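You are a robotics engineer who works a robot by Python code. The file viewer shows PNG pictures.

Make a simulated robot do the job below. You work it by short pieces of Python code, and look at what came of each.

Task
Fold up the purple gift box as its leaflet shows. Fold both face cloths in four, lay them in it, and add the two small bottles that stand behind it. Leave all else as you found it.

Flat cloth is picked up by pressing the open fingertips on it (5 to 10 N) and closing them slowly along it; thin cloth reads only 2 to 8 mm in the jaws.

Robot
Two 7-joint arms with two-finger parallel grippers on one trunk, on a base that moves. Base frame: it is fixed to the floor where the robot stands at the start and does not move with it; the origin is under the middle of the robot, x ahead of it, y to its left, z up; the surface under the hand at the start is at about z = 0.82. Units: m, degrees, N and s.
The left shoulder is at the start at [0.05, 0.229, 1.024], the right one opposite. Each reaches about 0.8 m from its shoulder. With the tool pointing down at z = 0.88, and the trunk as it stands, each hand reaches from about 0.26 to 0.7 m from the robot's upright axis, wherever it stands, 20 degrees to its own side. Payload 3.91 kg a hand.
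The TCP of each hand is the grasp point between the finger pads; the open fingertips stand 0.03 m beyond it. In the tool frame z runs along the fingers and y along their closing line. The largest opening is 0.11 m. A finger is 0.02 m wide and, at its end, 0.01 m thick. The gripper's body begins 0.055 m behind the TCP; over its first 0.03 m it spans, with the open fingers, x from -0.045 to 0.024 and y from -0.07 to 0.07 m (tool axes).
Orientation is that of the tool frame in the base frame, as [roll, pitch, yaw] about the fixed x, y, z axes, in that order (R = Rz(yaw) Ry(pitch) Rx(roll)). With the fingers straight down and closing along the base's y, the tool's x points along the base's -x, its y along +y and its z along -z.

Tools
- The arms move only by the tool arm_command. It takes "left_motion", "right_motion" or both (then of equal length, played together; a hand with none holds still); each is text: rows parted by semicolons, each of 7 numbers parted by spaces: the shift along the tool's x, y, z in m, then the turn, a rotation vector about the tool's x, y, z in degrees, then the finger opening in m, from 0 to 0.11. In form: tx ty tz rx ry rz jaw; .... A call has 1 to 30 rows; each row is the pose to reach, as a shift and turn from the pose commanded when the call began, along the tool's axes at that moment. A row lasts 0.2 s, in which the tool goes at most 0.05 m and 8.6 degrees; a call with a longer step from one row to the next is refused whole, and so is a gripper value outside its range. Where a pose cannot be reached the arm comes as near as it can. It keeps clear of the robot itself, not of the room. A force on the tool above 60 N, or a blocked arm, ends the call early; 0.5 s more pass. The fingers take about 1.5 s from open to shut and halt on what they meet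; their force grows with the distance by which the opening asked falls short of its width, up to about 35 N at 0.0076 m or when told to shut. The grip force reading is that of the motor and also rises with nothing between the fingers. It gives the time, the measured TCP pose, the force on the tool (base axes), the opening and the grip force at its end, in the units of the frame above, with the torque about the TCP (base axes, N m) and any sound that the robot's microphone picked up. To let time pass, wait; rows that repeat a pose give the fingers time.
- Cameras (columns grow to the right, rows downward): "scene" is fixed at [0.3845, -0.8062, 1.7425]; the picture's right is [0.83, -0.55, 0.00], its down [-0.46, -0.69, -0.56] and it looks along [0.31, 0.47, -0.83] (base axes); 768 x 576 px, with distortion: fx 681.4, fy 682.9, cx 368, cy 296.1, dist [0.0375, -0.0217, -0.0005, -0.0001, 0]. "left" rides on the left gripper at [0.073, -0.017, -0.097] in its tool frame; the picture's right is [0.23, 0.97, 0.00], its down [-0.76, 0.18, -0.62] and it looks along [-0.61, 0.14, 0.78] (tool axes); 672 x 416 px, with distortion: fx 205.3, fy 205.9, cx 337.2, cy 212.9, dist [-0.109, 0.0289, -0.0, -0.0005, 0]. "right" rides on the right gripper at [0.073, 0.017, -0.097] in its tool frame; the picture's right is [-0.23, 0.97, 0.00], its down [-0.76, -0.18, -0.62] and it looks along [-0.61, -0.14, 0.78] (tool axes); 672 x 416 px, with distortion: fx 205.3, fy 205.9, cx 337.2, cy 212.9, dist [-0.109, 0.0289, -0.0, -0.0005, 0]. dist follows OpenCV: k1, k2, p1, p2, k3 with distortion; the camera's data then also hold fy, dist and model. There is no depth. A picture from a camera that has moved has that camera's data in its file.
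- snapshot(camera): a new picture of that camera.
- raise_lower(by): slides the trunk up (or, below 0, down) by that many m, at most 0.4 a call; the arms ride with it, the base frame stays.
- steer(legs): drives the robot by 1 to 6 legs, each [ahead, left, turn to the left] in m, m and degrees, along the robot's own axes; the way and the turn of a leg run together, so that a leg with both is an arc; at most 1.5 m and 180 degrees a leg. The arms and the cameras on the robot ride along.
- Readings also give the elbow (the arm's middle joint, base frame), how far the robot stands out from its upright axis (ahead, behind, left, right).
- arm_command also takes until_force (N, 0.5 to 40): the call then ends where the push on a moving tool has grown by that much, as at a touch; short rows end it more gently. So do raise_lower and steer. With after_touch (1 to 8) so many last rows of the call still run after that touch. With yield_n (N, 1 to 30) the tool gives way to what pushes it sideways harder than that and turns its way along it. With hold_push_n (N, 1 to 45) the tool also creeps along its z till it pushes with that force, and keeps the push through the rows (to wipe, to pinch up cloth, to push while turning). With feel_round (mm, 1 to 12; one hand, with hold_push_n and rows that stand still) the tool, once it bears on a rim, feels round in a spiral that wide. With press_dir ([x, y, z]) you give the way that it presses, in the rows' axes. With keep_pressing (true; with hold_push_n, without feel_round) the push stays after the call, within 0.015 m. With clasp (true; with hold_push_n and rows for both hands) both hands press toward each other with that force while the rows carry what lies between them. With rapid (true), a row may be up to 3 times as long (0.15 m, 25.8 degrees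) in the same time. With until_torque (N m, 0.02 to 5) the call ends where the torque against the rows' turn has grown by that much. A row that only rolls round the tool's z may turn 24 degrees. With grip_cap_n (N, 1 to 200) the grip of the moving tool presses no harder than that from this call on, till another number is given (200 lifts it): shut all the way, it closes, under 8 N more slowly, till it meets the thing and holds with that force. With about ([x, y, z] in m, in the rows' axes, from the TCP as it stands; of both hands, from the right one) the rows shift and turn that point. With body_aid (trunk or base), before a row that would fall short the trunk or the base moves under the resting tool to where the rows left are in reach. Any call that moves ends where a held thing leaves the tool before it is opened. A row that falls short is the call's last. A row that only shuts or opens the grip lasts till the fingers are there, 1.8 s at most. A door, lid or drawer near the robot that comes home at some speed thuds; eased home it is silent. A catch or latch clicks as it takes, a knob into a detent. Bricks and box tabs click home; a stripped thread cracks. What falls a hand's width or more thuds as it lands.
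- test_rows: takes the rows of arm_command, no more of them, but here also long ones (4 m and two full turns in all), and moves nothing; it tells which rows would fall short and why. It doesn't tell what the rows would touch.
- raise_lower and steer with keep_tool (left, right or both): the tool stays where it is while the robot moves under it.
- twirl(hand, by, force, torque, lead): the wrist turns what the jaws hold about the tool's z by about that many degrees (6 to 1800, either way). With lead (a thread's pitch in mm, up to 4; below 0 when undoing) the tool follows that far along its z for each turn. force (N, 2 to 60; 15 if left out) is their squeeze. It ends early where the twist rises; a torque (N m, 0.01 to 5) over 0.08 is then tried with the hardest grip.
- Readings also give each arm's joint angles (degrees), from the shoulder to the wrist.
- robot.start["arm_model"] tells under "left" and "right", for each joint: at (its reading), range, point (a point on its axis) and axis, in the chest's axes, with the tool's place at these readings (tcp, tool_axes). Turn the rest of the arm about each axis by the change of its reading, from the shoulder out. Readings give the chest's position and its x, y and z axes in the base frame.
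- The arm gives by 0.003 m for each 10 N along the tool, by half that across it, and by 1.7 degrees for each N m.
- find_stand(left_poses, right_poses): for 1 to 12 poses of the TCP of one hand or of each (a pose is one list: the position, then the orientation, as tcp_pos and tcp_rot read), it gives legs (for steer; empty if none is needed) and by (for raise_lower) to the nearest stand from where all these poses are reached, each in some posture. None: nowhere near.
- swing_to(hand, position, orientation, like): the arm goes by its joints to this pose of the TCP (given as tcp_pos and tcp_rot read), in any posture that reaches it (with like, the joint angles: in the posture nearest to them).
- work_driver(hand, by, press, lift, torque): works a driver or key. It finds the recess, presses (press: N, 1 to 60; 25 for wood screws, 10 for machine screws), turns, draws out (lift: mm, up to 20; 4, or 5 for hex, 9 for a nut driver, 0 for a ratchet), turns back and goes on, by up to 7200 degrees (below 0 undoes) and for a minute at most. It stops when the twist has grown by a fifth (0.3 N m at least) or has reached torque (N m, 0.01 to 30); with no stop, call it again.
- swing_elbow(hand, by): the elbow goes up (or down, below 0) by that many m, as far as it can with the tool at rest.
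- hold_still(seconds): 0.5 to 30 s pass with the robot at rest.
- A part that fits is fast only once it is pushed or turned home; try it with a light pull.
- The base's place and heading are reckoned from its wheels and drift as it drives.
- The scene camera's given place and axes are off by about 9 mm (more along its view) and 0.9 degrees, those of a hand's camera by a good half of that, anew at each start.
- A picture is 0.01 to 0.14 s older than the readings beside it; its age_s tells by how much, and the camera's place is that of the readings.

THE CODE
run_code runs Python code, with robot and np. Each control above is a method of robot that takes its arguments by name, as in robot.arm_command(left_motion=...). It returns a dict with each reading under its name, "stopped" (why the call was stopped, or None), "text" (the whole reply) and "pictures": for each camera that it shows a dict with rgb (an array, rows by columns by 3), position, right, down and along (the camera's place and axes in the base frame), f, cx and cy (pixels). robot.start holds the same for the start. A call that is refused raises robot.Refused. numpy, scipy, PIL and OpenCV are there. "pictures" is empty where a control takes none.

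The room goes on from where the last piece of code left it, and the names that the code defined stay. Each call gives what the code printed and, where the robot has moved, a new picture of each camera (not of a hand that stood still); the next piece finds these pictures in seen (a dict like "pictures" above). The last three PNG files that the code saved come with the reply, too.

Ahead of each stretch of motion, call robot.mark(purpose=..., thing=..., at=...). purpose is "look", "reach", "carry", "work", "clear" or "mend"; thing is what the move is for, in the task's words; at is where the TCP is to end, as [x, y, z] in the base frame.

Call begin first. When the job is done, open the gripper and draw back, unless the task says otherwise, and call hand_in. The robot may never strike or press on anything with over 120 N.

Request:
begin()

```text
The code runs in /workdir/runs/start0.
t: 0.0
left_tcp_pos: [0.465, 0.2319, 1.0401]
left_tcp_rot: [179.8, -0.4, -179.9]
left_wrist_force: [0.0, 0.0, 0.0]
left_moment: [0.0, 0.0, 0.0]
left_width: 0.11
left_gripper_force: 0.0
left_joint angles: [132.4, 41.3, -113.7, 88.7, -59.4, 97.4, -137.2]
left_elbow: [0.236, 0.42, 1.184]
right_tcp_pos: [0.3937, -0.1392, 1.0213]
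right_tcp_rot: [-179.5, 0.1, -179.8]
right_wrist_force: [0.0, 0.0, 0.0]
right_moment: [0.0, 0.0, 0.0]
right_width: 0.11
right_gripper_force: 0.0
right_joint angles: [122.3, 38.3, -94.6, 105.4, -61.7, 98.5, -112.1]
right_elbow: [0.2669, -0.4061, 1.1591]
trunk travel left (down, up): [-0.244, 0.259]
robot x, y, heading: [0.0014, -0.0008, -0.0]
stands out: [0.51, 0.3, 0.49, 0.46]
chest position: [0.0001, -0.0, 1.0244]
chest axes: [[1.0, 0.0, 0.0], [0.0, 1.0, 0.0], [0.0, 0.0, 1.0]]
at 0 s; pictures: scene, right, left
```

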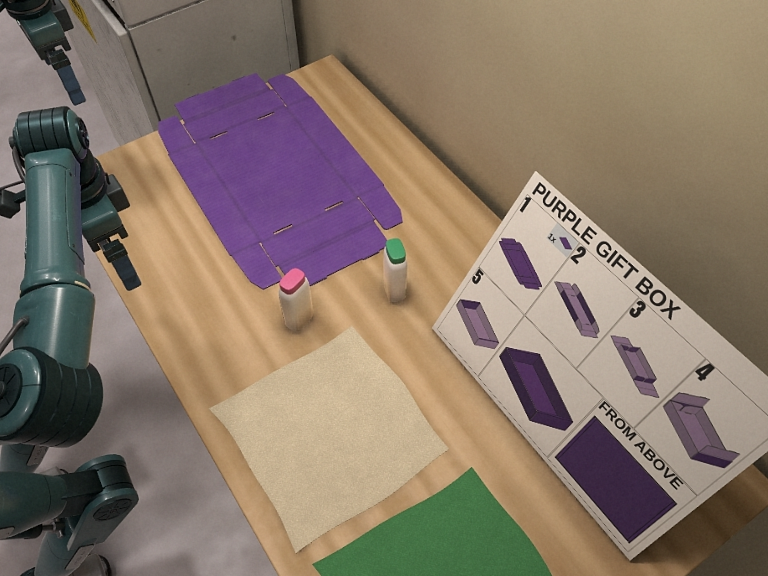

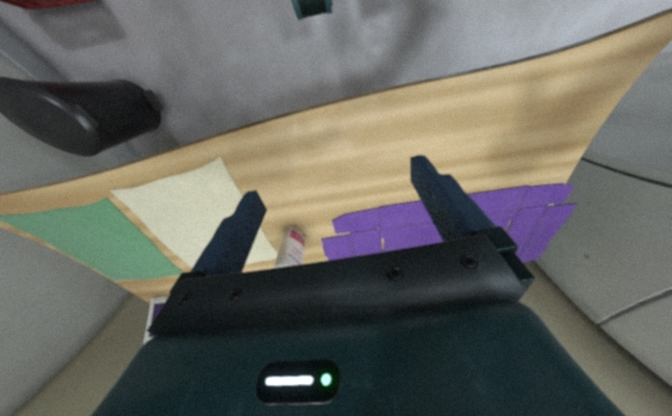

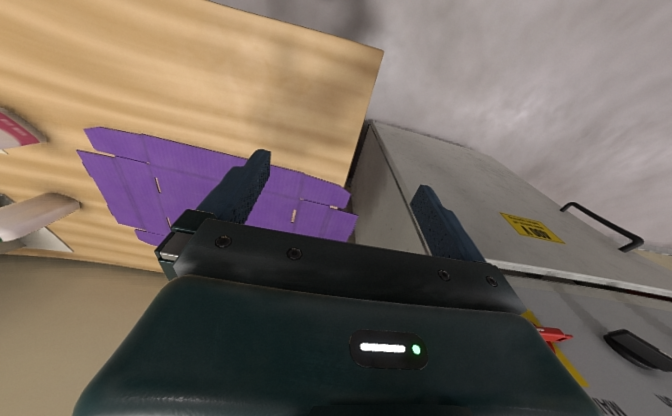

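```python
import numpy as np, cv2
from PIL import Image
print(robot.start.keys())
P=robot.start['pictures']
for k,v in P.items():
    print(k,{a:b for a,b in v.items() if a!='rgb'})
print(robot.start['arm_model'])
im=P['scene']['rgb']
Image.fromarray(im).save('scene0.png')
Image.fromarray(im[160:570,420:768]).resize((348*3,410*3),Image.LANCZOS).save('leaf.png')
Image.fromarray(im[50:350,140:440]).resize((1200,1200),Image.LANCZOS).save('box.png')
```

```text
dict_keys(['stopped', 'text', 't', 'left_tcp_pos', 'left_tcp_rot', 'left_wrist_force', 'left_moment', 'left_width', 'left_gripper_force', 'left_joint angles', 'left_elbow', 'right_tcp_pos', 'right_tcp_rot', 'right_wrist_force', 'right_moment', 'right_width', 'right_gripper_force', 'right_joint angles', 'right_elbow', 'trunk travel left (down, up)', 'robot x, y, heading', 'stands out', 'chest position', 'chest axes', 'pictures', 'arm_model'])
scene {'position': array([ 0.3845, -0.8062,  1.7425]), 'right': array([ 0.832 , -0.5548,  0.    ]), 'down': array([-0.4595, -0.6891, -0.5604]), 'along': array([ 0.3109,  0.4663, -0.8282]), 'f': 681.4, 'cx': 368.0, 'cy': 296.1, 'fy': 682.9, 'dist': array([ 0.0375, -0.0217, -0.0005, -0.0001,  0.    ]), 'model': 'radial', 'age_s': 0.092}
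right {'position': array([ 0.3206, -0.1204,  1.1177]), 'right': array([ 0.2225,  0.9749, -0.0079]), 'down': array([ 0.7616, -0.1687,  0.6258]), 'along': array([ 0.6087, -0.1453, -0.78  ]), 'f': 205.3, 'cx': 337.2, 'cy': 212.9, 'fy': 205.9, 'dist': array([-0.109 ,  0.0289, -0.    , -0.0005,  0.    ]), 'model': 'radial', 'age_s': 0.079}
left {'position': array([0.393 , 0.2139, 1.1374]), 'right': array([-0.2308,  0.973 ,  0.0046]), 'down': array([0.7652, 0.1786, 0.6185]), 'along': array([ 0.6009,  0.1462, -0.7858]), 'f': 205.3, 'cx': 337.2, 'cy': 212.9, 'fy': 205.9, 'dist': array([-0.109 ,  0.0289, -0.    , -0.0005,  0.    ]), 'model': 'radial', 'age_s': 0.101}
{'left': {'at': [132.38, 41.27, -113.7, 88.67, -59.36, 97.42, -137.18], 'range': [[-66.0, 170.0], [-23.0, 147.0], [-147.0, 147.0], [2.0, 144.0], [-164.0, 164.0], [-115.0, 115.0], [-172.0, 172.0]], 'point': [[0.05, 0.1646, 0.0], [0.05, 0.229, 0.0], [0.1016, 0.2903, 0.0471], [0.2365, 0.4197, 0.1593], [0.3173, 0.3686, 0.1811], [0.4662, 0.2314, 0.2059], [0.4658, 0.2316, 0.1509]], 'axis': [[0.0, -1.0, 0.0], [-0.6741, 0.0, 0.7387], [-0.5552, -0.6596, -0.5067], [0.4214, 0.3021, -0.8551], [-0.7298, 0.6727, -0.1219], [0.678, 0.7351, -0.0022], [0.0068, -0.0033, 1.0]], 'slides': [False, False, False, False, False, False, False], 'tcp': [0.4649, 0.232, 0.0159], 'tool_axes': [[-1.0, -0.0023, 0.0068], [-0.0023, 1.0, 0.0033], [-0.0068, 0.0033, -1.0]]}, 'right': {'at': [122.26, 38.34, -94.59, 105.4, -61.69, 98.54, -112.12], 'range': [[-66.0, 170.0], [-23.0, 147.0], [-147.0, 147.0], [2.0, 144.0], [-164.0, 164.0], [-115.0, 115.0], [-172.0, 172.0]], 'point': [[0.05, -0.1646, 0.0], [0.05, -0.229, 0.0], [0.1117, -0.2867, 0.0389], [0.2669, -0.4057, 0.135], [0.3182, -0.3253, 0.1581], [0.3935, -0.1379, 0.187], [0.3935, -0.1384, 0.132]], 'axis':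 [[0.0, -1.0, 0.0], [0.5337, 0.0, -0.8457], [0.6633, -0.6203, 0.4186], [-0.49, 0.0627, 0.8695], [0.3691, 0.9185, 0.1417], [-0.9277, 0.3734, -0.0043], [0.0014, -0.0079, -1.0]], 'slides': [False, False, False, False, False, False, False], 'tcp': [0.3937, -0.1394, -0.003], 'tool_axes': [[-1.0, -0.0033, -0.0014], [-0.0033, 1.0, -0.0079], [0.0014, -0.0079, -1.0]]}}
at 0 s; pictures: scene0.png, leaf.png, box.png
```

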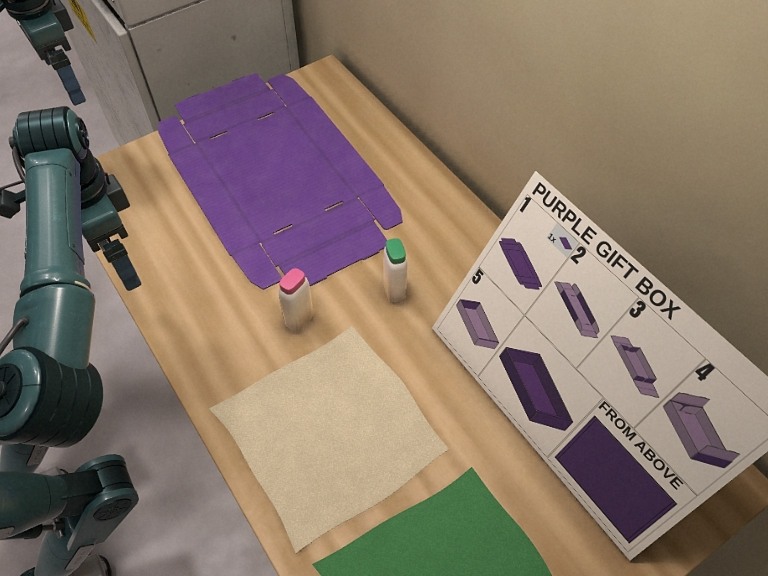

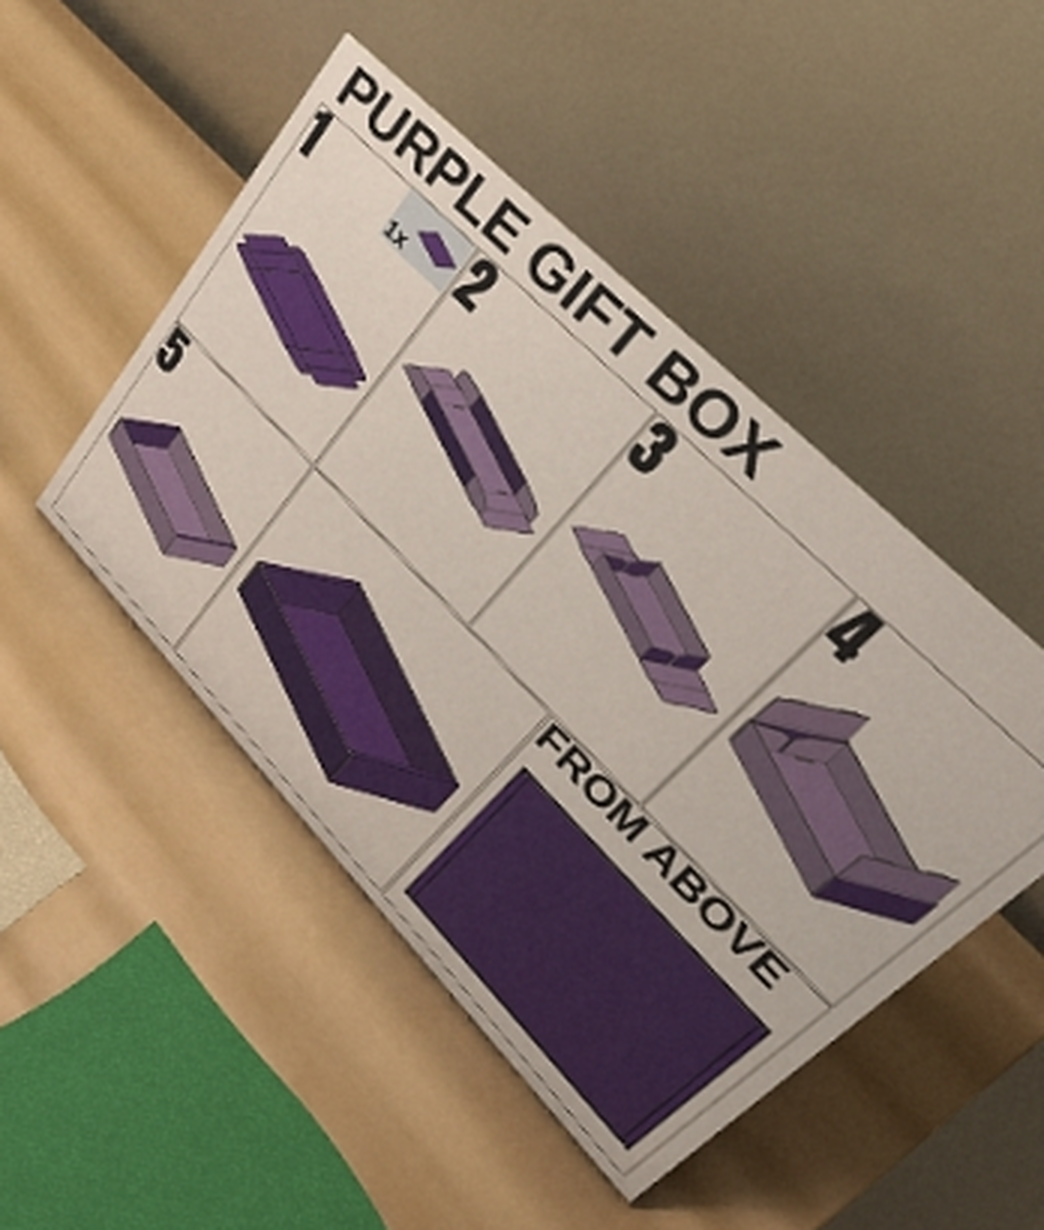

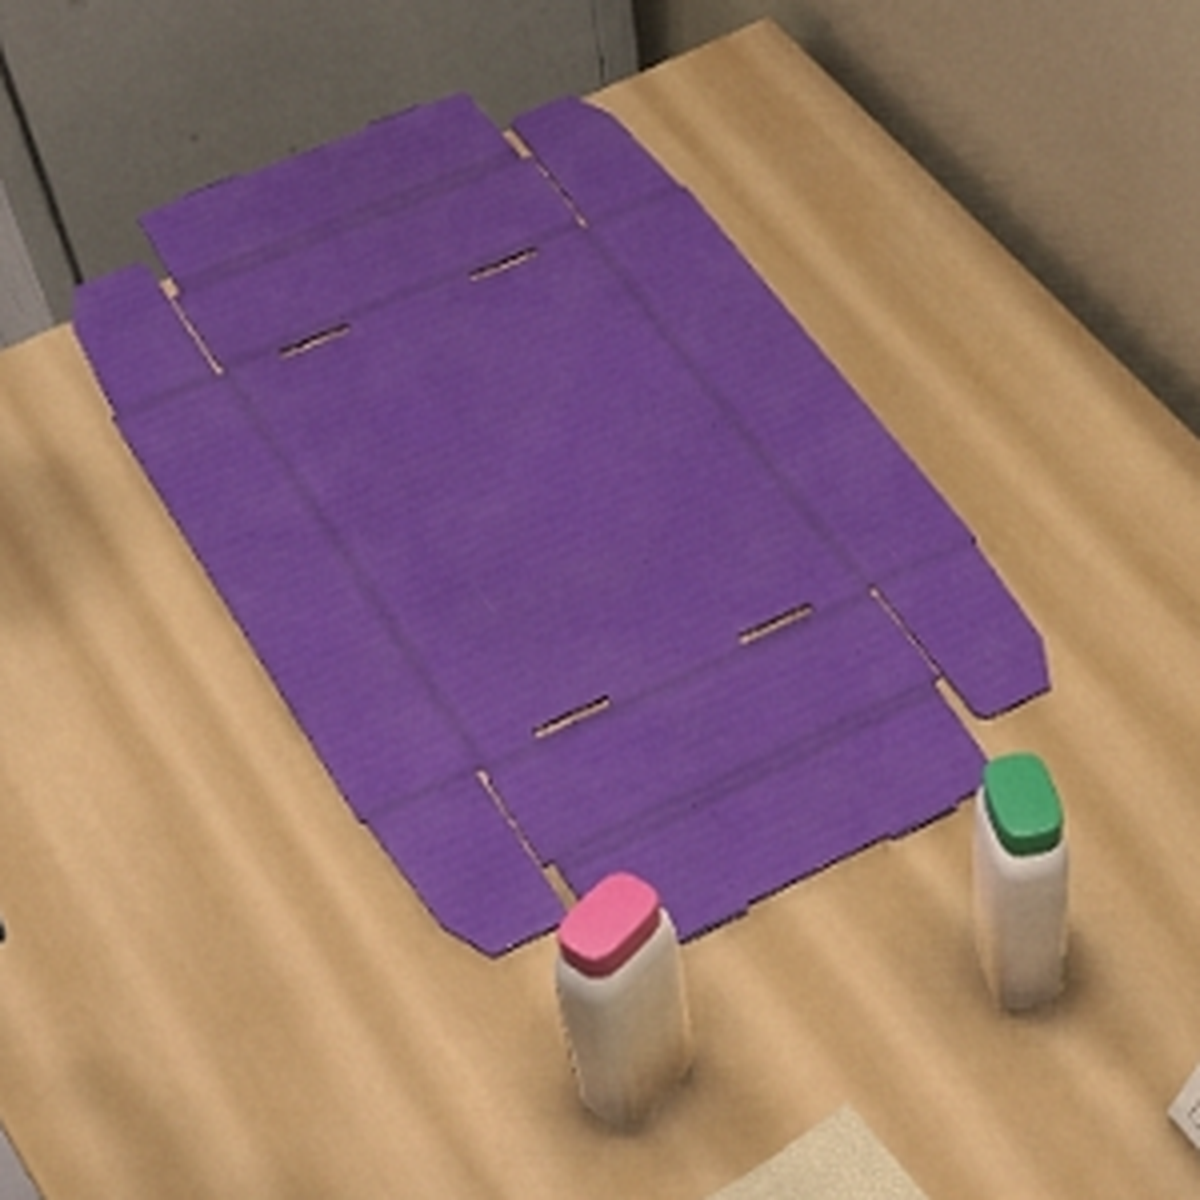

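```python
from scipy.spatial.transform import Rotation as Rot
def camR(c): return np.array([c['right'],c['down'],c['along']])
def K(c): return np.array([[c['f'],0,c['cx']],[0,c['fy'],c['cy']],[0,0,1.]])
def proj(c,X):
    X=np.atleast_2d(np.array(X,float))
    Y=(X-c['position'])@camR(c).T
    x=Y[:,0]/Y[:,2]; y=Y[:,1]/Y[:,2]
    k1,k2,p1,p2,k3=c['dist']; r2=x*x+y*y
    d=1+k1*r2+k2*r2*r2+k3*r2**3
    xd=x*d+2*p1*x*y+p2*(r2+2*x*x); yd=y*d+p1*(r2+2*y*y)+2*p2*x*y
    uv=np.stack([c['f']*xd+c['cx'],c['fy']*yd+c['cy']],1)
    uv[Y[:,2]<=0.005]=-1e4
    return uv
def ray(c,uv):
    uv=np.atleast_2d(np.array(uv,float))
    n=cv2.undistortPointsIter(uv.reshape(-1,1,2),K(c),np.array(c['dist']),None,None,(3,100,1e-10)).reshape(-1,2)
    d=np.c_[n,np.ones(len(n))]@camR(c)
    return d/np.linalg.norm(d,axis=1)[:,None]
def onz(c,uv,z):
    d=ray(c,uv); t=(z-c['position'][2])/d[:,2]
    return c['position']+d*t[:,None]
def ortho(c,z,x0,x1,y0,y1,res=0.001,grid=0.05):
    # up = +x, left = +y
    xs=np.arange(x1,x0,-res); ys=np.arange(y1,y0,-res)
    XX,YY=np.meshgrid(xs,ys,indexing='ij')
    uv=proj(c,np.c_[XX.ravel(),YY.ravel(),np.full(XX.size,z)]).reshape(XX.shape+(2,)).astype(np.float32)
    o=cv2.remap(c['rgb'],uv[...,0],uv[...,1],cv2.INTER_CUBIC)
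    o=np.ascontiguousarray(o)
    if grid:
        for x in np.arange(np.ceil(x0/grid)*grid,x1,grid):
            r=int(round((x1-x)/res)); 
            o[r:r+1,::4]=(0,255,255); cv2.putText(o,'%.2f'%x,(2,r-2),0,0.4,(255,255,255),1)
        for y in np.arange(np.ceil(y0/grid)*grid,y1,grid):
            cc=int(round((y1-y)/res)); o[::4,cc:cc+1]=(0,255,255); cv2.putText(o,'%.2f'%y,(cc+2,12),0,0.4,(255,255,255),1)
    return o
def save(a,n,s=1):
    i=Image.fromarray(a)
    if s!=1: i=i.resize((int(i.width*s),int(i.height*s)),Image.LANCZOS)
    i.save(n)
S0=P['scene']
save(ortho(S0,0.82,0.3,1.05,-1.0,0.35,0.001),'o1.png')
save(ortho(P['left'],0.82,0.3,1.05,-0.6,0.35,0.001),'o2.png')
save(ortho(P['right'],0.82,0.3,1.05,-1.0,0.35,0.001),'o3.png')
```

```text
at 0 s; pictures: o1.png, o2.png, o3.png
```

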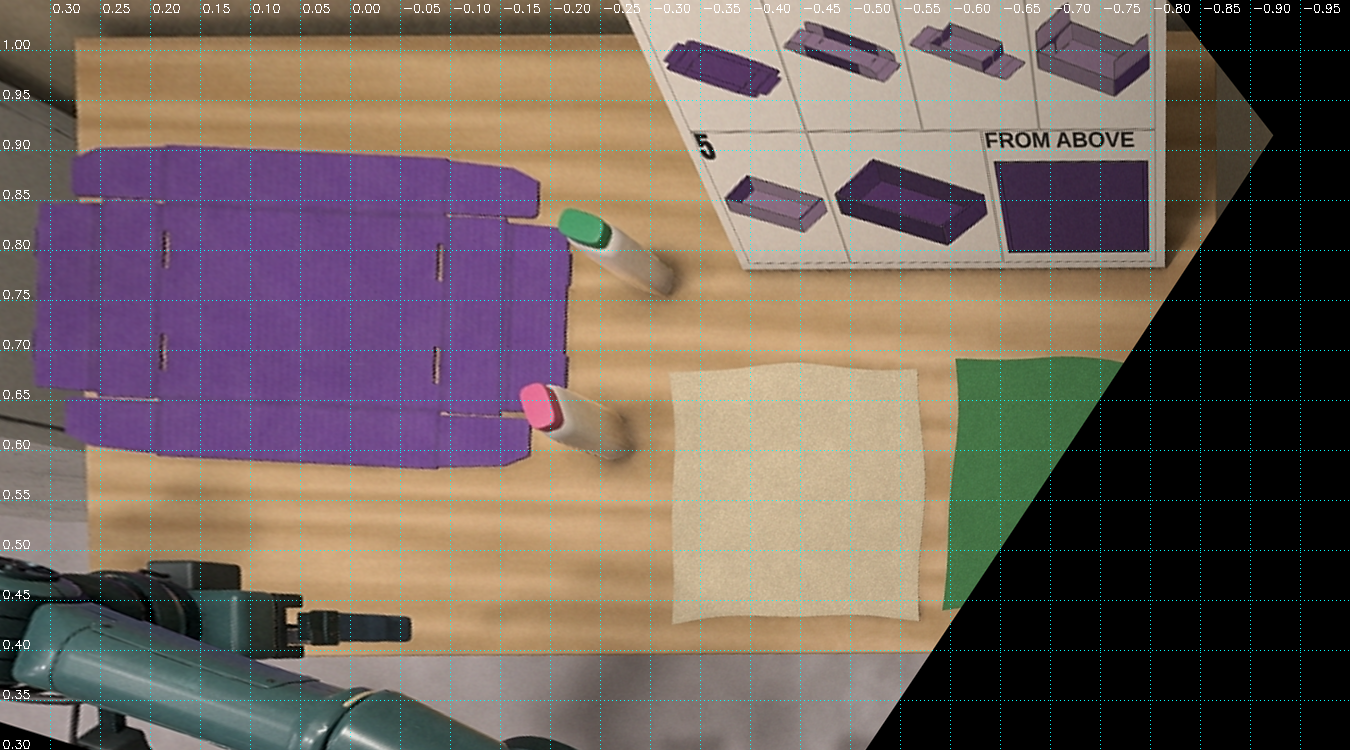

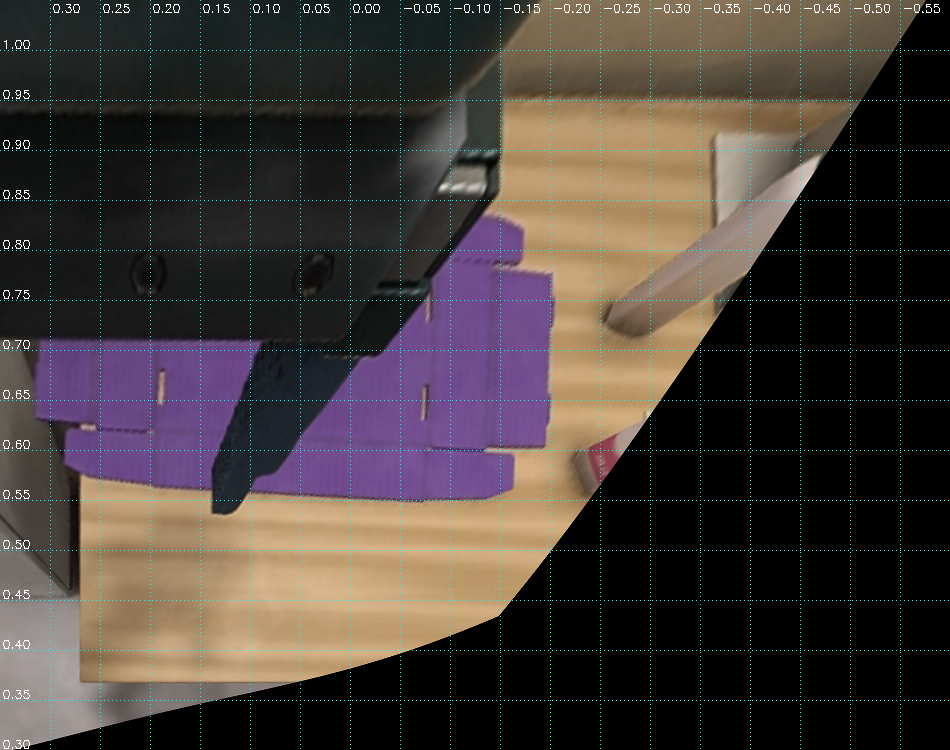

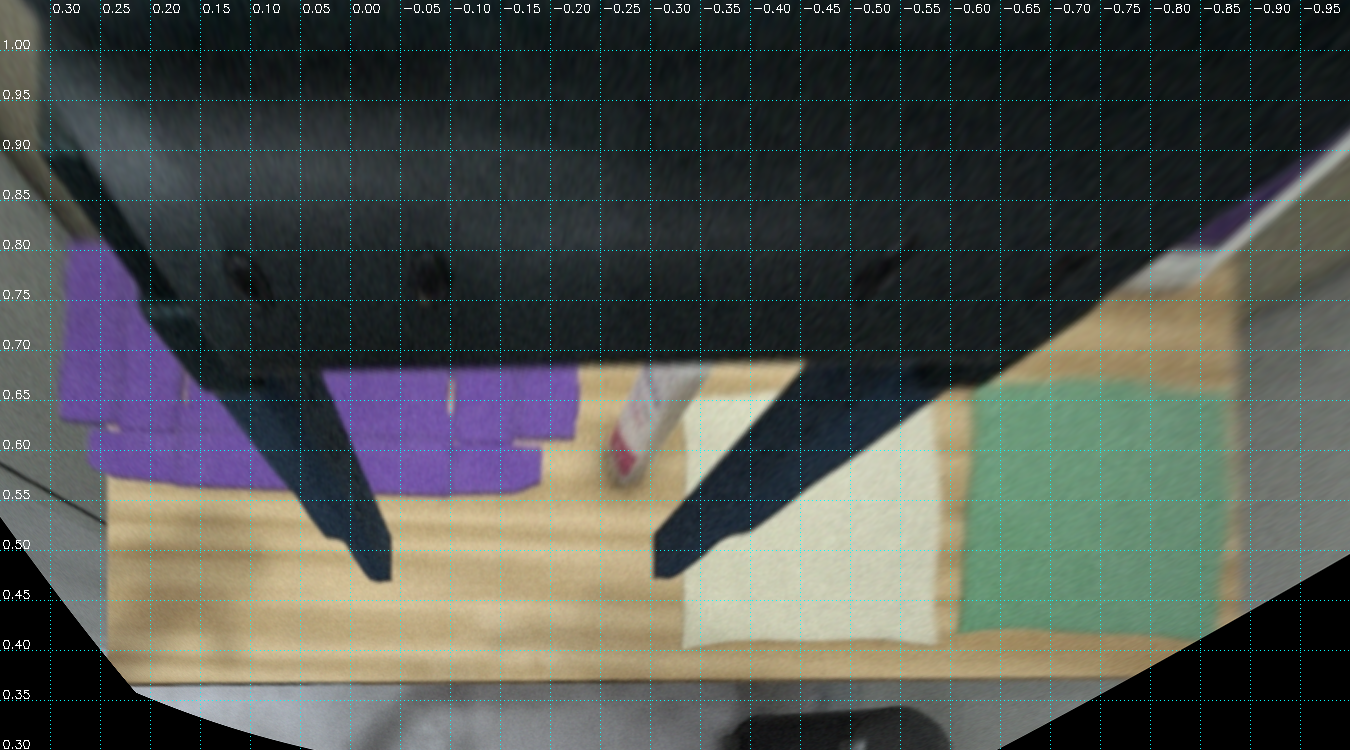

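```python
def snap(cam,n=1):
    acc=None
    for i in range(n):
        r=robot.snapshot(camera=cam)
        c=r['pictures'][cam] if 'pictures' in r else r
        acc=c['rgb'].astype(float) if acc is None else acc+c['rgb']
    c=dict(c); c['rgb']=np.clip(acc/n+0.5,0,255).astype(np.uint8); return c
S0=snap('scene',6); L0=snap('left',6); R0=snap('right',6)
def crop(c,u0,v0,u1,v1,s=4,name='c.png',step=20,pts=None,lines=None,gain=1.0):
    im=c['rgb'] if isinstance(c,dict) else c
    a=cv2.resize(im[v0:v1,u0:u1],None,fx=s,fy=s,interpolation=cv2.INTER_CUBIC)
    if gain!=1.0: a=np.clip(255*(a/255.)**(1/gain),0,255).astype(np.uint8)
    a=np.ascontiguousarray(a)
    f=lambda p:(int(round((p[0]-u0+0.5)*s-0.5)),int(round((p[1]-v0+0.5)*s-0.5)))
    if step:
        for u in range(-(-u0//step)*step,u1,step):
            x=f((u,v0))[0]; cv2.line(a,(x,0),(x,8),(0,255,255),1); cv2.putText(a,str(u),(x-10,20),0,0.35,(0,255,255),1)
        for v in range(-(-v0//step)*step,v1,step):
            y=f((u0,v))[1]; cv2.line(a,(0,y),(8,y),(0,255,255),1); cv2.putText(a,str(v),(10,y+4),0,0.35,(0,255,255),1)
    if pts is not None:
        for p in pts:
            if abs(p[0])<5000 and abs(p[1])<5000: cv2.drawMarker(a,f(p),(255,255,0),cv2.MARKER_CROSS,8,1)
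    if lines is not None:
        for l in lines:
            for p,q in zip(l[:-1],l[1:]):
                if max(abs(p).max(),abs(q).max())<3000: cv2.line(a,f(p),f(q),(0,255,0),1,cv2.LINE_AA)
    Image.fromarray(a).save(name)
crop(L0,60,30,400,270,4,'a.png')
crop(R0,300,140,600,280,4,'b.png')
crop(S0,140,50,420,310,4,'c.png')
print(onz(L0,[[372,122]],0.0), onz(L0,[[383,50]],0.82), onz(L0,[[352,205]],0.0))
print(proj(S0,[[0.05,-0.229,1.024],[0.267,-0.406,1.159],[0.3937,-0.1392+0.06,0.9913],[0.465,0.2319-0.06,1.01]]))
```

```text
[[0.62221726 0.46442024 0.        ]] [[0.36788046 0.26912969 0.82      ]] [[1.17289302 0.50842632 0.        ]]
[[-176.72304071  440.52170321]
 [  20.89439153  410.44152855]
 [  86.59426584  236.00692876]
 [  67.37602285  105.68387244]]
at 0 s; pictures: a.png, b.png, c.png
```

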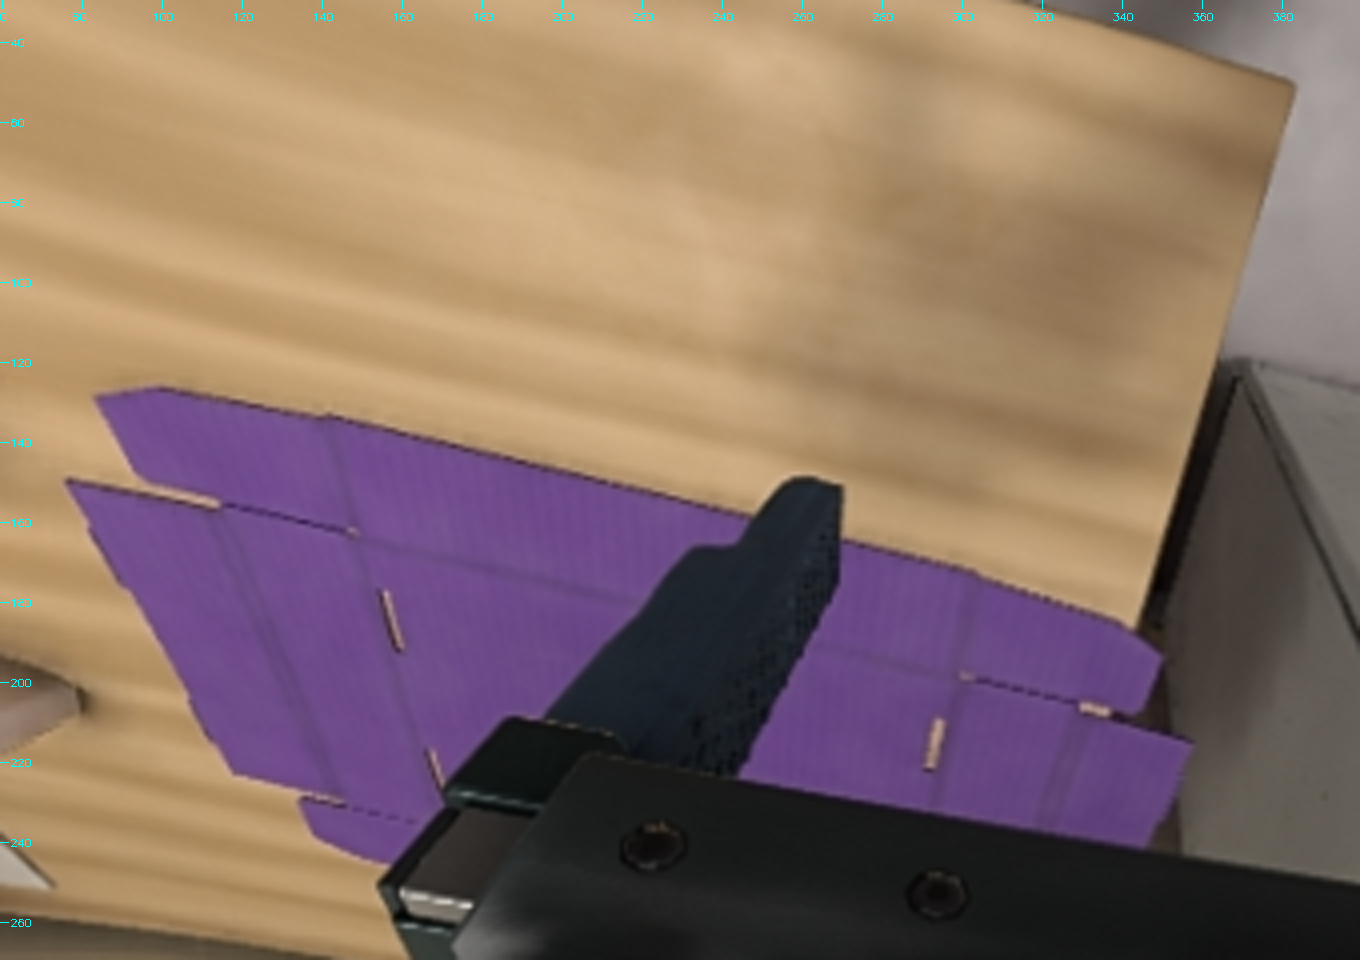

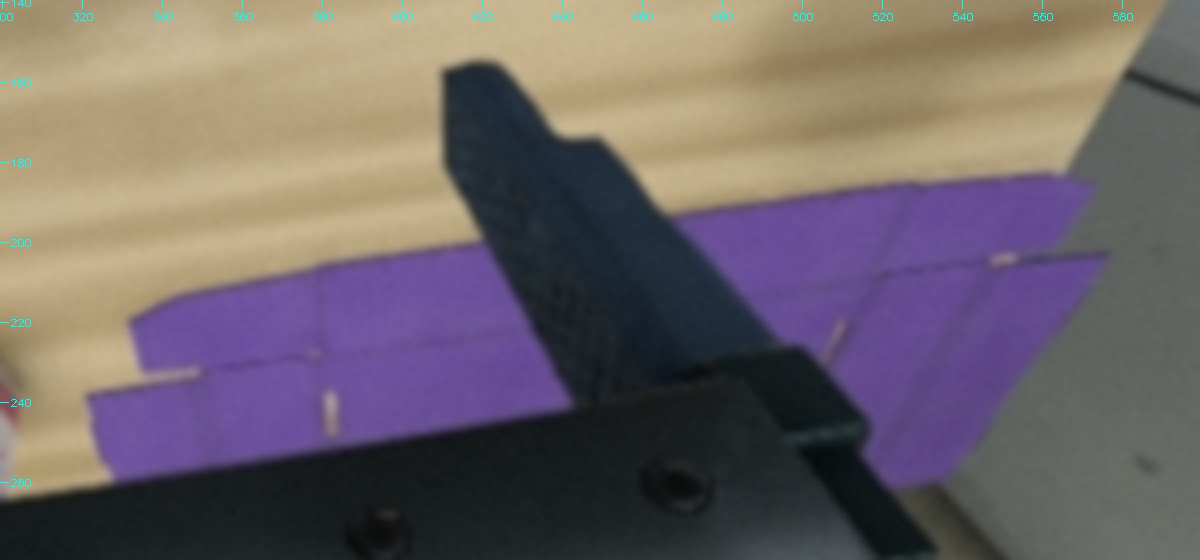

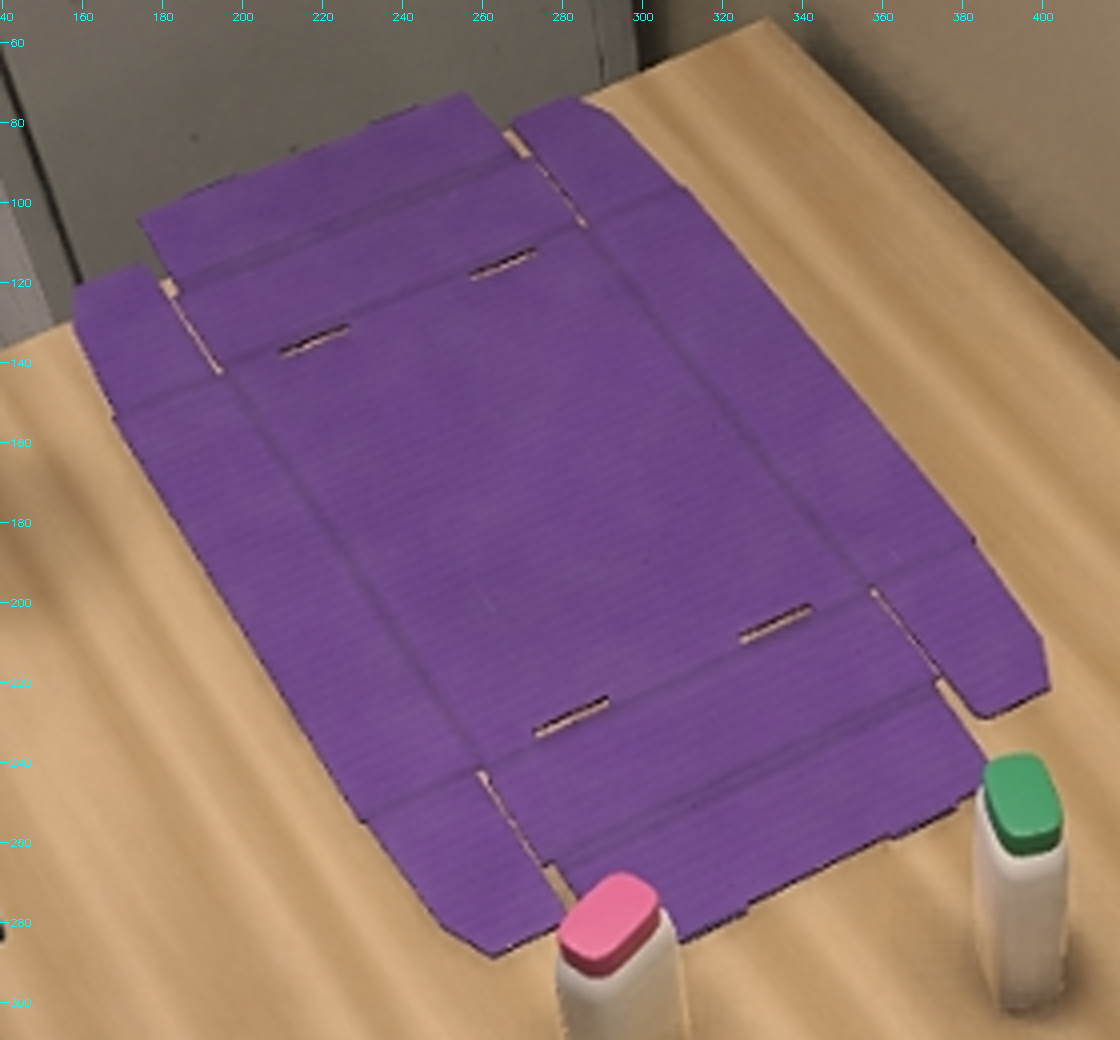

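```python
from scipy.optimize import least_squares
def cc(p,u0,v0,s=4): return (u0+(p[0]+0.5)/s-0.5, v0+(p[1]+0.5)/s-0.5)
obs={'A':dict(L=(95,398),R=(130,320),S=(495,957)),
'B':dict(L=(330,415),R=(320,266),S=(362,820)),
'C':dict(L=(354,532),R=(314,354),S=(481,773)),
'D':dict(L=(392,620),R=(331,414),S=(572,717)),
'E':dict(L=(967,677),S=(219,370)),
'F':dict(L=(934,744),S=(314,340)),
'G':dict(L=(975,572),R=(918,183),S=(113,417)),
'H':dict(L=(1163,657),R=(1097,186),S=(76,288)),
'I':dict(L=(1194,742),R=(1108,254),S=(139,218)),
'J':dict(L=(66,480),R=(88,394)),
'K':dict(L=(1094,710),R=(1003,260),S=(168,288)),
'M':dict(L=(299,800),S=(985,718))}
off=dict(L=(60,30),R=(300,140),S=(140,50))
cams=dict(L=L0,R=R0,S=S0)
def adj(c,p):
    # p: rotvec(rad, camera axes), shift (camera axes)
    c=dict(c); R=camR(c)
    c['position']=c['position']+R.T@p[3:6]
    R2=Rot.from_rotvec(p[:3]).as_matrix()@R
    c['right'],c['down'],c['along']=R2; return c
names=list(obs)
def res(x):
    z=x[0]; ps=dict(L=x[1:7],R=x[7:13],S=x[13:19]); pts=x[19:].reshape(-1,2); r=[]
    cs={k:adj(cams[k],ps[k]) for k in cams}
    for n,p in zip(names,pts):
        for k,uv in obs[n].items():
            r+=list((proj(cs[k],[p[0],p[1],z])[0]-cc(uv,*off[k]))/0.5)
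    for k,(a,b) in dict(L=(0.35,0.004),R=(0.35,0.004),S=(0.55,0.006)).items():
        r+=list(ps[k][:3]/np.radians(a))+list(ps[k][3:]/b)
    r.append((z-0.82)/0.02)
    return np.array(r)
x0=np.r_[0.82,np.zeros(18),np.concatenate([onz(L0,[cc(obs[n]['L'],60,30)],0.82)[0,:2] for n in names])]
s=least_squares(res,x0); x=s.x
cov=np.linalg.inv(s.jac.T@s.jac)
print('z',x[0],np.sqrt(cov[0,0]),'cost',s.cost)
for k,i in dict(L=1,R=7,S=13).items(): print(k,np.degrees(x[i:i+3]).round(2),x[i+3:i+6].round(4))
for n,p in zip(names,x[19:].reshape(-1,2)): print(n,p.round(4))
print(np.sqrt(np.diag(cov))[19:23])
```

```text
z 0.8139312383137346 0.003862499830469498 cost 15.269909372262205
L [0.12 0.3  0.52] [-0.0042  0.002  -0.0007]
R [ 0.05 -0.44 -0.18] [ 0.0057 -0.0013  0.0003]
S [ 0.55  0.75 -0.4 ] [-0.0024  0.0061 -0.0032]
A [ 0.5731 -0.1821]
B [ 0.5597 -0.088 ]
C [ 0.6145 -0.095 ]
D [ 0.6616 -0.0905]
E [0.6282 0.1929]
F [0.6743 0.183 ]
G [0.5722 0.1908]
H [0.5945 0.2824]
I [0.6412 0.311 ]
J [ 0.617  -0.2155]
K [0.6325 0.2569]
M [ 0.8111 -0.1917]
[0.00336859 0.00295021 0.00328194 0.00285939]
at 0 s; pictures: none, as the robot has not moved
```

```python
CAL=dict(left=x[1:7].copy(),right=x[7:13].copy(),scene=x[13:19].copy())
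ZT=0.814
Sc=adj(S0,CAL['scene'])
save(ortho(Sc,ZT,0.5,0.95,-0.35,0.35,0.0005,grid=None),'o1.png')
save(ortho(Sc,ZT,0.3,1.05,-1.0,0.35,0.001),'o2.png')
```

```text
at 0 s; pictures: o1.png, o2.png
```

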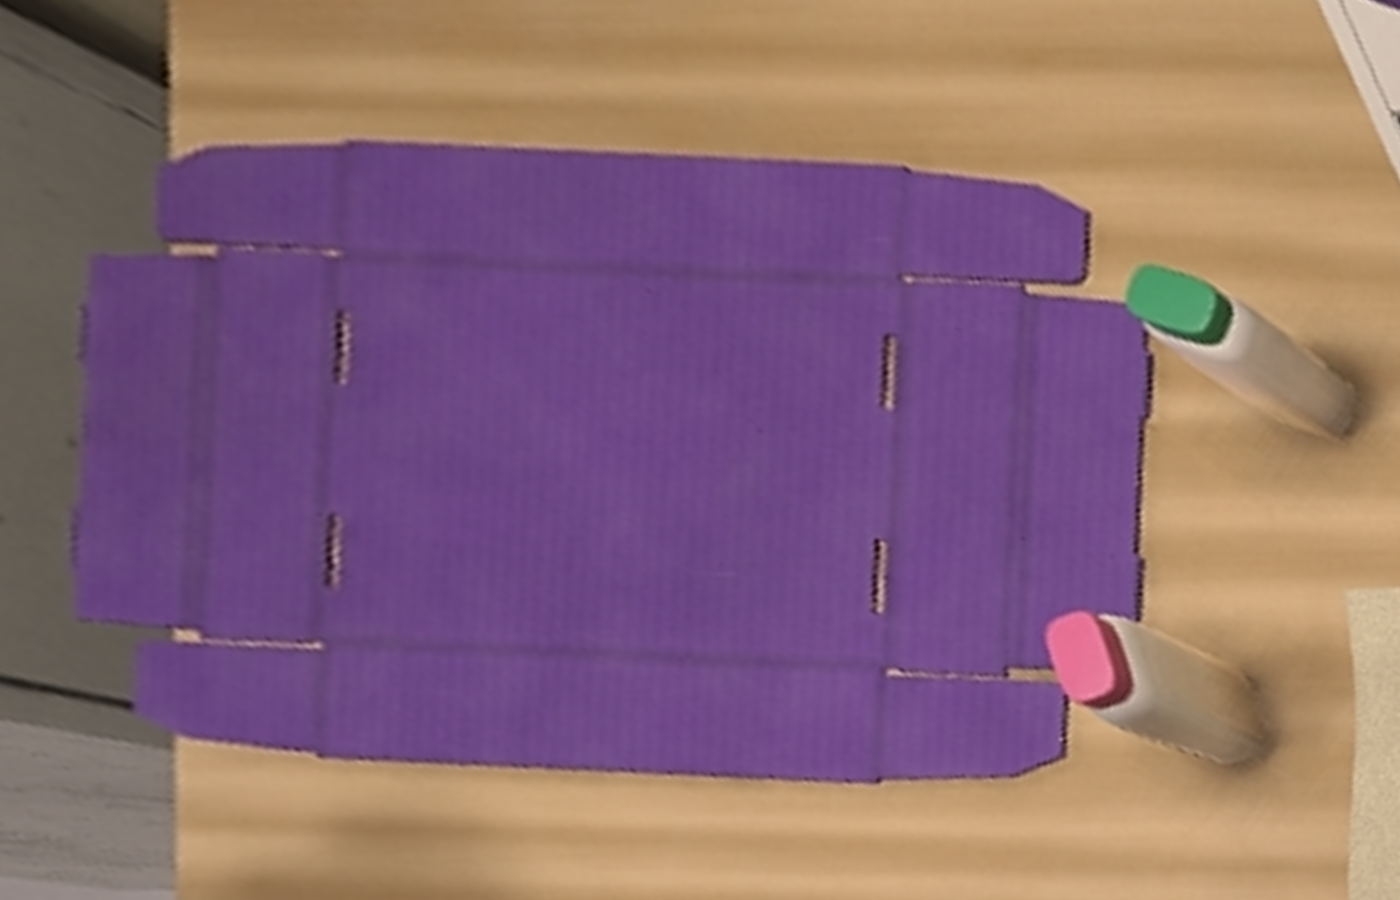

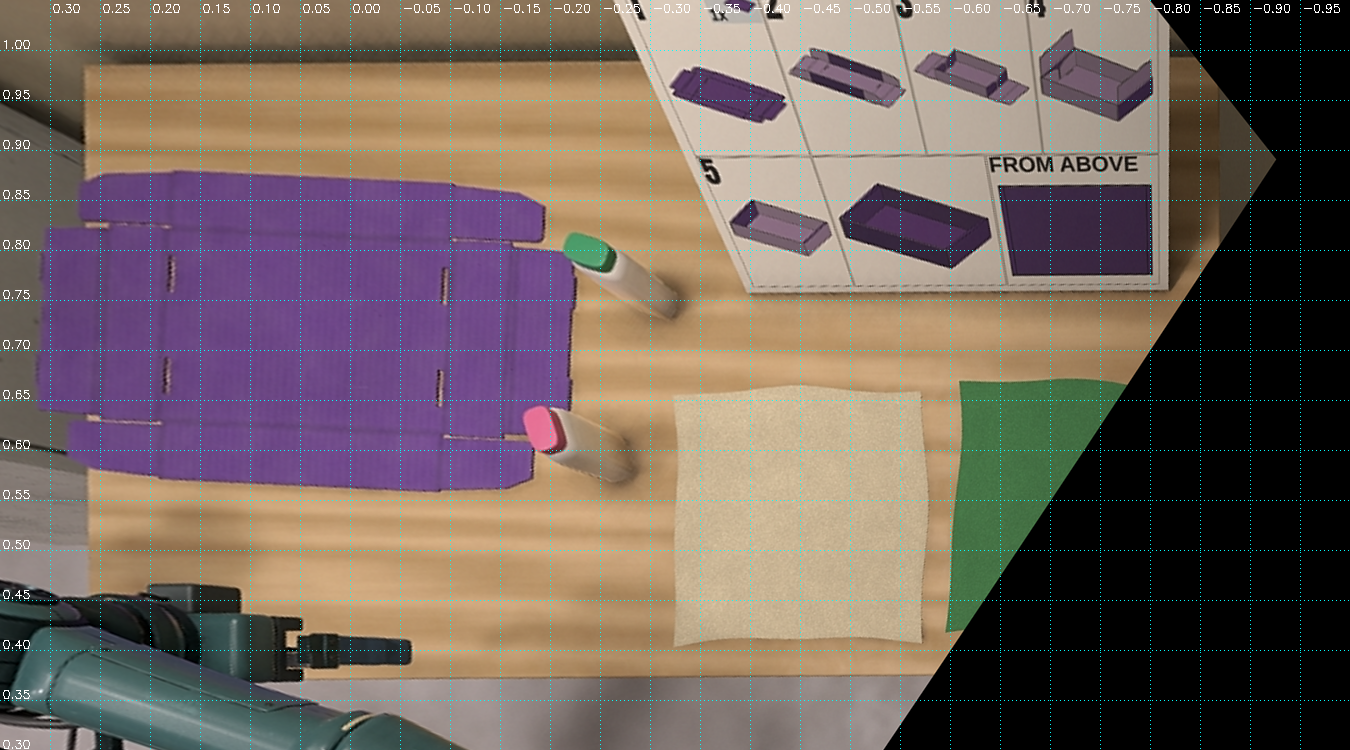

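```python
from scipy.spatial.transform import Slerp
LAST=dict(robot.start)
def upd(r):
    for k,v in r.items():
        if k not in('pictures',): LAST[k]=v
    return r
def meas(h): return np.array(LAST[h+'_tcp_pos'],float),Rot.from_euler('xyz',LAST[h+'_tcp_rot'],degrees=True)
def ori(yaw,rx=0,ry=0,rz=0):
    # fingers down with tool x at heading yaw; then tilted about base x, base y, and turned about base z
    return Rot.from_euler('z',rz,degrees=True)*Rot.from_euler('y',ry,degrees=True)*Rot.from_euler('x',rx,degrees=True)*Rot.from_euler('xyz',[180,0,yaw],degrees=True)
def tcp_from(pt,R,local=(0,0,0.03)): return np.array(pt,float)-R.apply(local)
def tip(h,side=0,w=None):
    p,R=meas(h); w=LAST[h+'_width'] if w is None else w
    return p+R.apply([0,side*w/2,0.03])
JAW=dict(left=0.11,right=0.11)
def dense(start,wps,rad=0.03):
    W=[start]+list(wps)
    ps=[];qs=[];js=[]
    for a,b in zip(W[:-1],W[1:]):
        n=max(4,int(np.linalg.norm(np.array(b[0])-a[0])/0.001),int(np.degrees((b[1]*a[1].inv()).magnitude())/0.25))
        t=np.arange(n)/n
        ps.append(np.array(a[0])+(np.array(b[0])-a[0])*t[:,None]); qs.append(Slerp([0,1],Rot.concatenate([a[1],b[1]]))(t).as_quat()); js.append(a[2]+(b[2]-a[2])*t)
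    p=np.vstack(ps+[np.array(W[-1][0])[None]]); q=np.vstack(qs+[W[-1][1].as_quat()[None]]); j=np.concatenate(js+[[W[-1][2]]])
    for i in range(1,len(q)):
        if q[i]@q[i-1]<0: q[i]=-q[i]
    k=int(rad/0.001)
    if k>0 and len(W)>2:
        A=np.c_[p,q]; B=A.copy(); cs=np.vstack([np.zeros(7),np.cumsum(A,0)])
        for i in range(len(A)):
            m=min(k,i,len(A)-1-i); B[i]=(cs[i+m+1]-cs[i-m])/(2*m+1)
        p=B[:,:3]; q=B[:,3:]/np.linalg.norm(B[:,3:],axis=1)[:,None]
    return p,Rot.from_quat(q),j
def cost(d,v,w):
    p,R,j=d
    c=np.maximum(np.linalg.norm(np.diff(p,axis=0),axis=1)/v,np.degrees((R[1:]*R[:-1].inv()).magnitude())/w)
    c=np.maximum(c,np.abs(np.diff(j))/0.02)+1e-9
    return np.r_[0,np.cumsum(c)]
def sample(d,c,N,ease):
    sp=np.ones(N)
    if ease and N>=4: sp[0]=0.5; sp[-1]=0.35; sp[-2]=0.75
    s=np.cumsum(sp)/sp.sum()*c[-1]
    f=np.interp(s,c,np.arange(len(c))); f[-1]=len(c)-1
    p,R,j=d; ii=np.arange(len(c)); sl=Slerp(ii,R)
    return [(np.array([np.interp(x,ii,p[:,k]) for k in range(3)]),sl(x),float(np.interp(x,ii,j))) for x in f]
def torows(base,poses):
    p0,R0=base[:2]; out=[]
    for p,R,j in poses:
        t=R0.inv().apply(np.array(p)-p0); rv=np.degrees((R0.inv()*R).as_rotvec())
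        out.append('%.5f %.5f %.5f %.3f %.3f %.3f %.4f'%(*t,*rv,min(0.11,max(0,j))))
    return '; '.join(out)
def plan(paths,v=0.045,w=8.0,rad=0.03,ease=True,N=None,bases=None,hold=0):
    ds={};cs={};bs={}
    for h,wps in paths.items():
        b=(bases or {}).get(h) or meas(h); bs[h]=b
        ds[h]=dense((b[0],b[1],JAW[h]),wps,rad); cs[h]=cost(ds[h],v,w)
    n=max(int(np.ceil(c[-1]+(1.4 if ease else 0)-1e-6)) for c in cs.values()); n=max(n,N or 1)
    out={}
    for h in paths:
        ps=sample(ds[h],cs[h],n,ease); out[h]=ps+[ps[-1]]*hold
    return out,bs
def show(r,hs=('left','right')):
    print('t',r.get('t'),'stopped:',r.get('stopped'))
    for h in hs:
        print(h,np.round(LAST[h+'_tcp_pos'],4),np.round(LAST[h+'_tcp_rot'],1),'F',np.round(LAST[h+'_wrist_force'],1),'M',np.round(LAST[h+'_moment'],2),'w',LAST[h+'_width'],'g',LAST[h+'_gripper_force'],'q',np.round(LAST[h+'_joint angles']))
    ex=[l for l in r['text'].split('\n') if not l.startswith(('left_','right_','t:','trunk travel','robot x','stands out','chest'))]
    if ex: print('  |',' | '.join(ex))
def go(paths,test=False,v=0.045,w=8.0,rad=0.03,ease=True,N=None,bases=None,hold=0,quiet=False,**kw):
    out,bs=plan(paths,v,w,rad,ease,N,bases,hold)
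    n=len(next(iter(out.values())))
    if test:
        idx=np.unique(np.linspace(0,n-1,min(n,30)).round().astype(int))
        r=robot.test_rows(**{h+'_motion':torows(bs[h],[out[h][i] for i in idx]) for h in out}); print(n,'rows:',r['text']); return r
    i=0
    while i<n:
        m=n-i if n-i<=30 else min(30,(n-i+1)//2 if n-i<=60 else 30)
        r=upd(robot.arm_command(**{h+'_motion':torows(bs[h],out[h][i:i+m]) for h in out},**kw))
        for h in out: bs[h]=out[h][i+m-1][:2]; JAW[h]=out[h][i+m-1][2]
        i+=m
        if r['stopped']: break
    if not quiet: show(r,tuple(out))
    return r
print(robot.start['left_tcp_pos'],robot.start['left_tcp_rot'])
Rl=ori(180,ry=-18,rz=-2.7)
print(Rl.apply([0,0,1]))
bc=np.array([0.719,0.0445,0]); U=Rot.from_euler('z',-2.7,degrees=True)
pt=bc+U.apply([-0.034,0.068,ZT]); print(pt)
go({'left':[(tcp_from(pt+[-0.03,0.01,0.06],Rl),Rl,0.10),(tcp_from(pt+[0,0,0.015],Rl),Rl,0.10),(tcp_from(pt+[0,0,-0.005],Rl),Rl,0.10),(tcp_from([0.471,0.133,ZT],ori(180)),ori(180),0.10)]},test=True)
```

```text
[0.465, 0.2319, 1.0401] [179.8, -0.4, -179.9]
[ 0.30867395 -0.01455669 -0.95105652]
[0.68824098 0.11402613 0.814     ]
13 rows: every row is in reach
at 0 s; pictures: scene
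```

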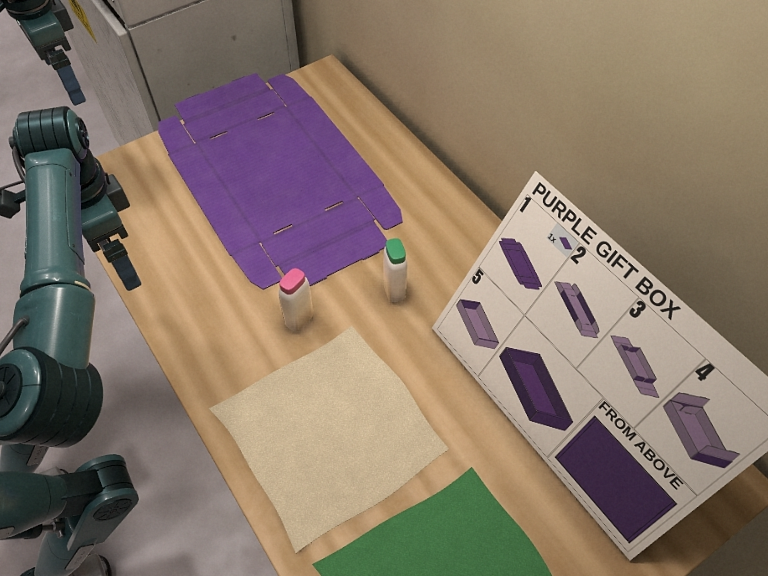

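```python
robot.mark(purpose='reach',thing='purple gift box',at=[float(v) for v in tcp_from(pt,Rl)])
r=go({'left':[(tcp_from(pt+[-0.02,0.01,0.06],Rl),Rl,0.10),(tcp_from(pt+[0,0,0.02],Rl),Rl,0.10)]})
L1=r['pictures']['left']
r=go({'left':[(tcp_from(pt+[0,0,-0.012],Rl),Rl,0.10)]},v=0.0025,ease=False,until_force=3)
print(tip('left'))
```

```text
t 2.2 stopped: None
left [0.6788 0.1144 0.8627] [-180.    17.7  177.2] F [ 0.   0.  -0.1] M [0.02 0.01 0.02] w 0.1015 g 0.1 q [ 101.    8. -114.   43.  -75.   67. -150.]
  | left joints allow a turn about the tool's z of: [20.0, -330.0]
Traceback (most recent call last):
  File "code7", line 4, in <module>
    L1=r['pictures']['left']
       ~~~~~~~~~~~~~^^^^^^^^
KeyError: 'left'
at 2 s; pictures: scene, left
```

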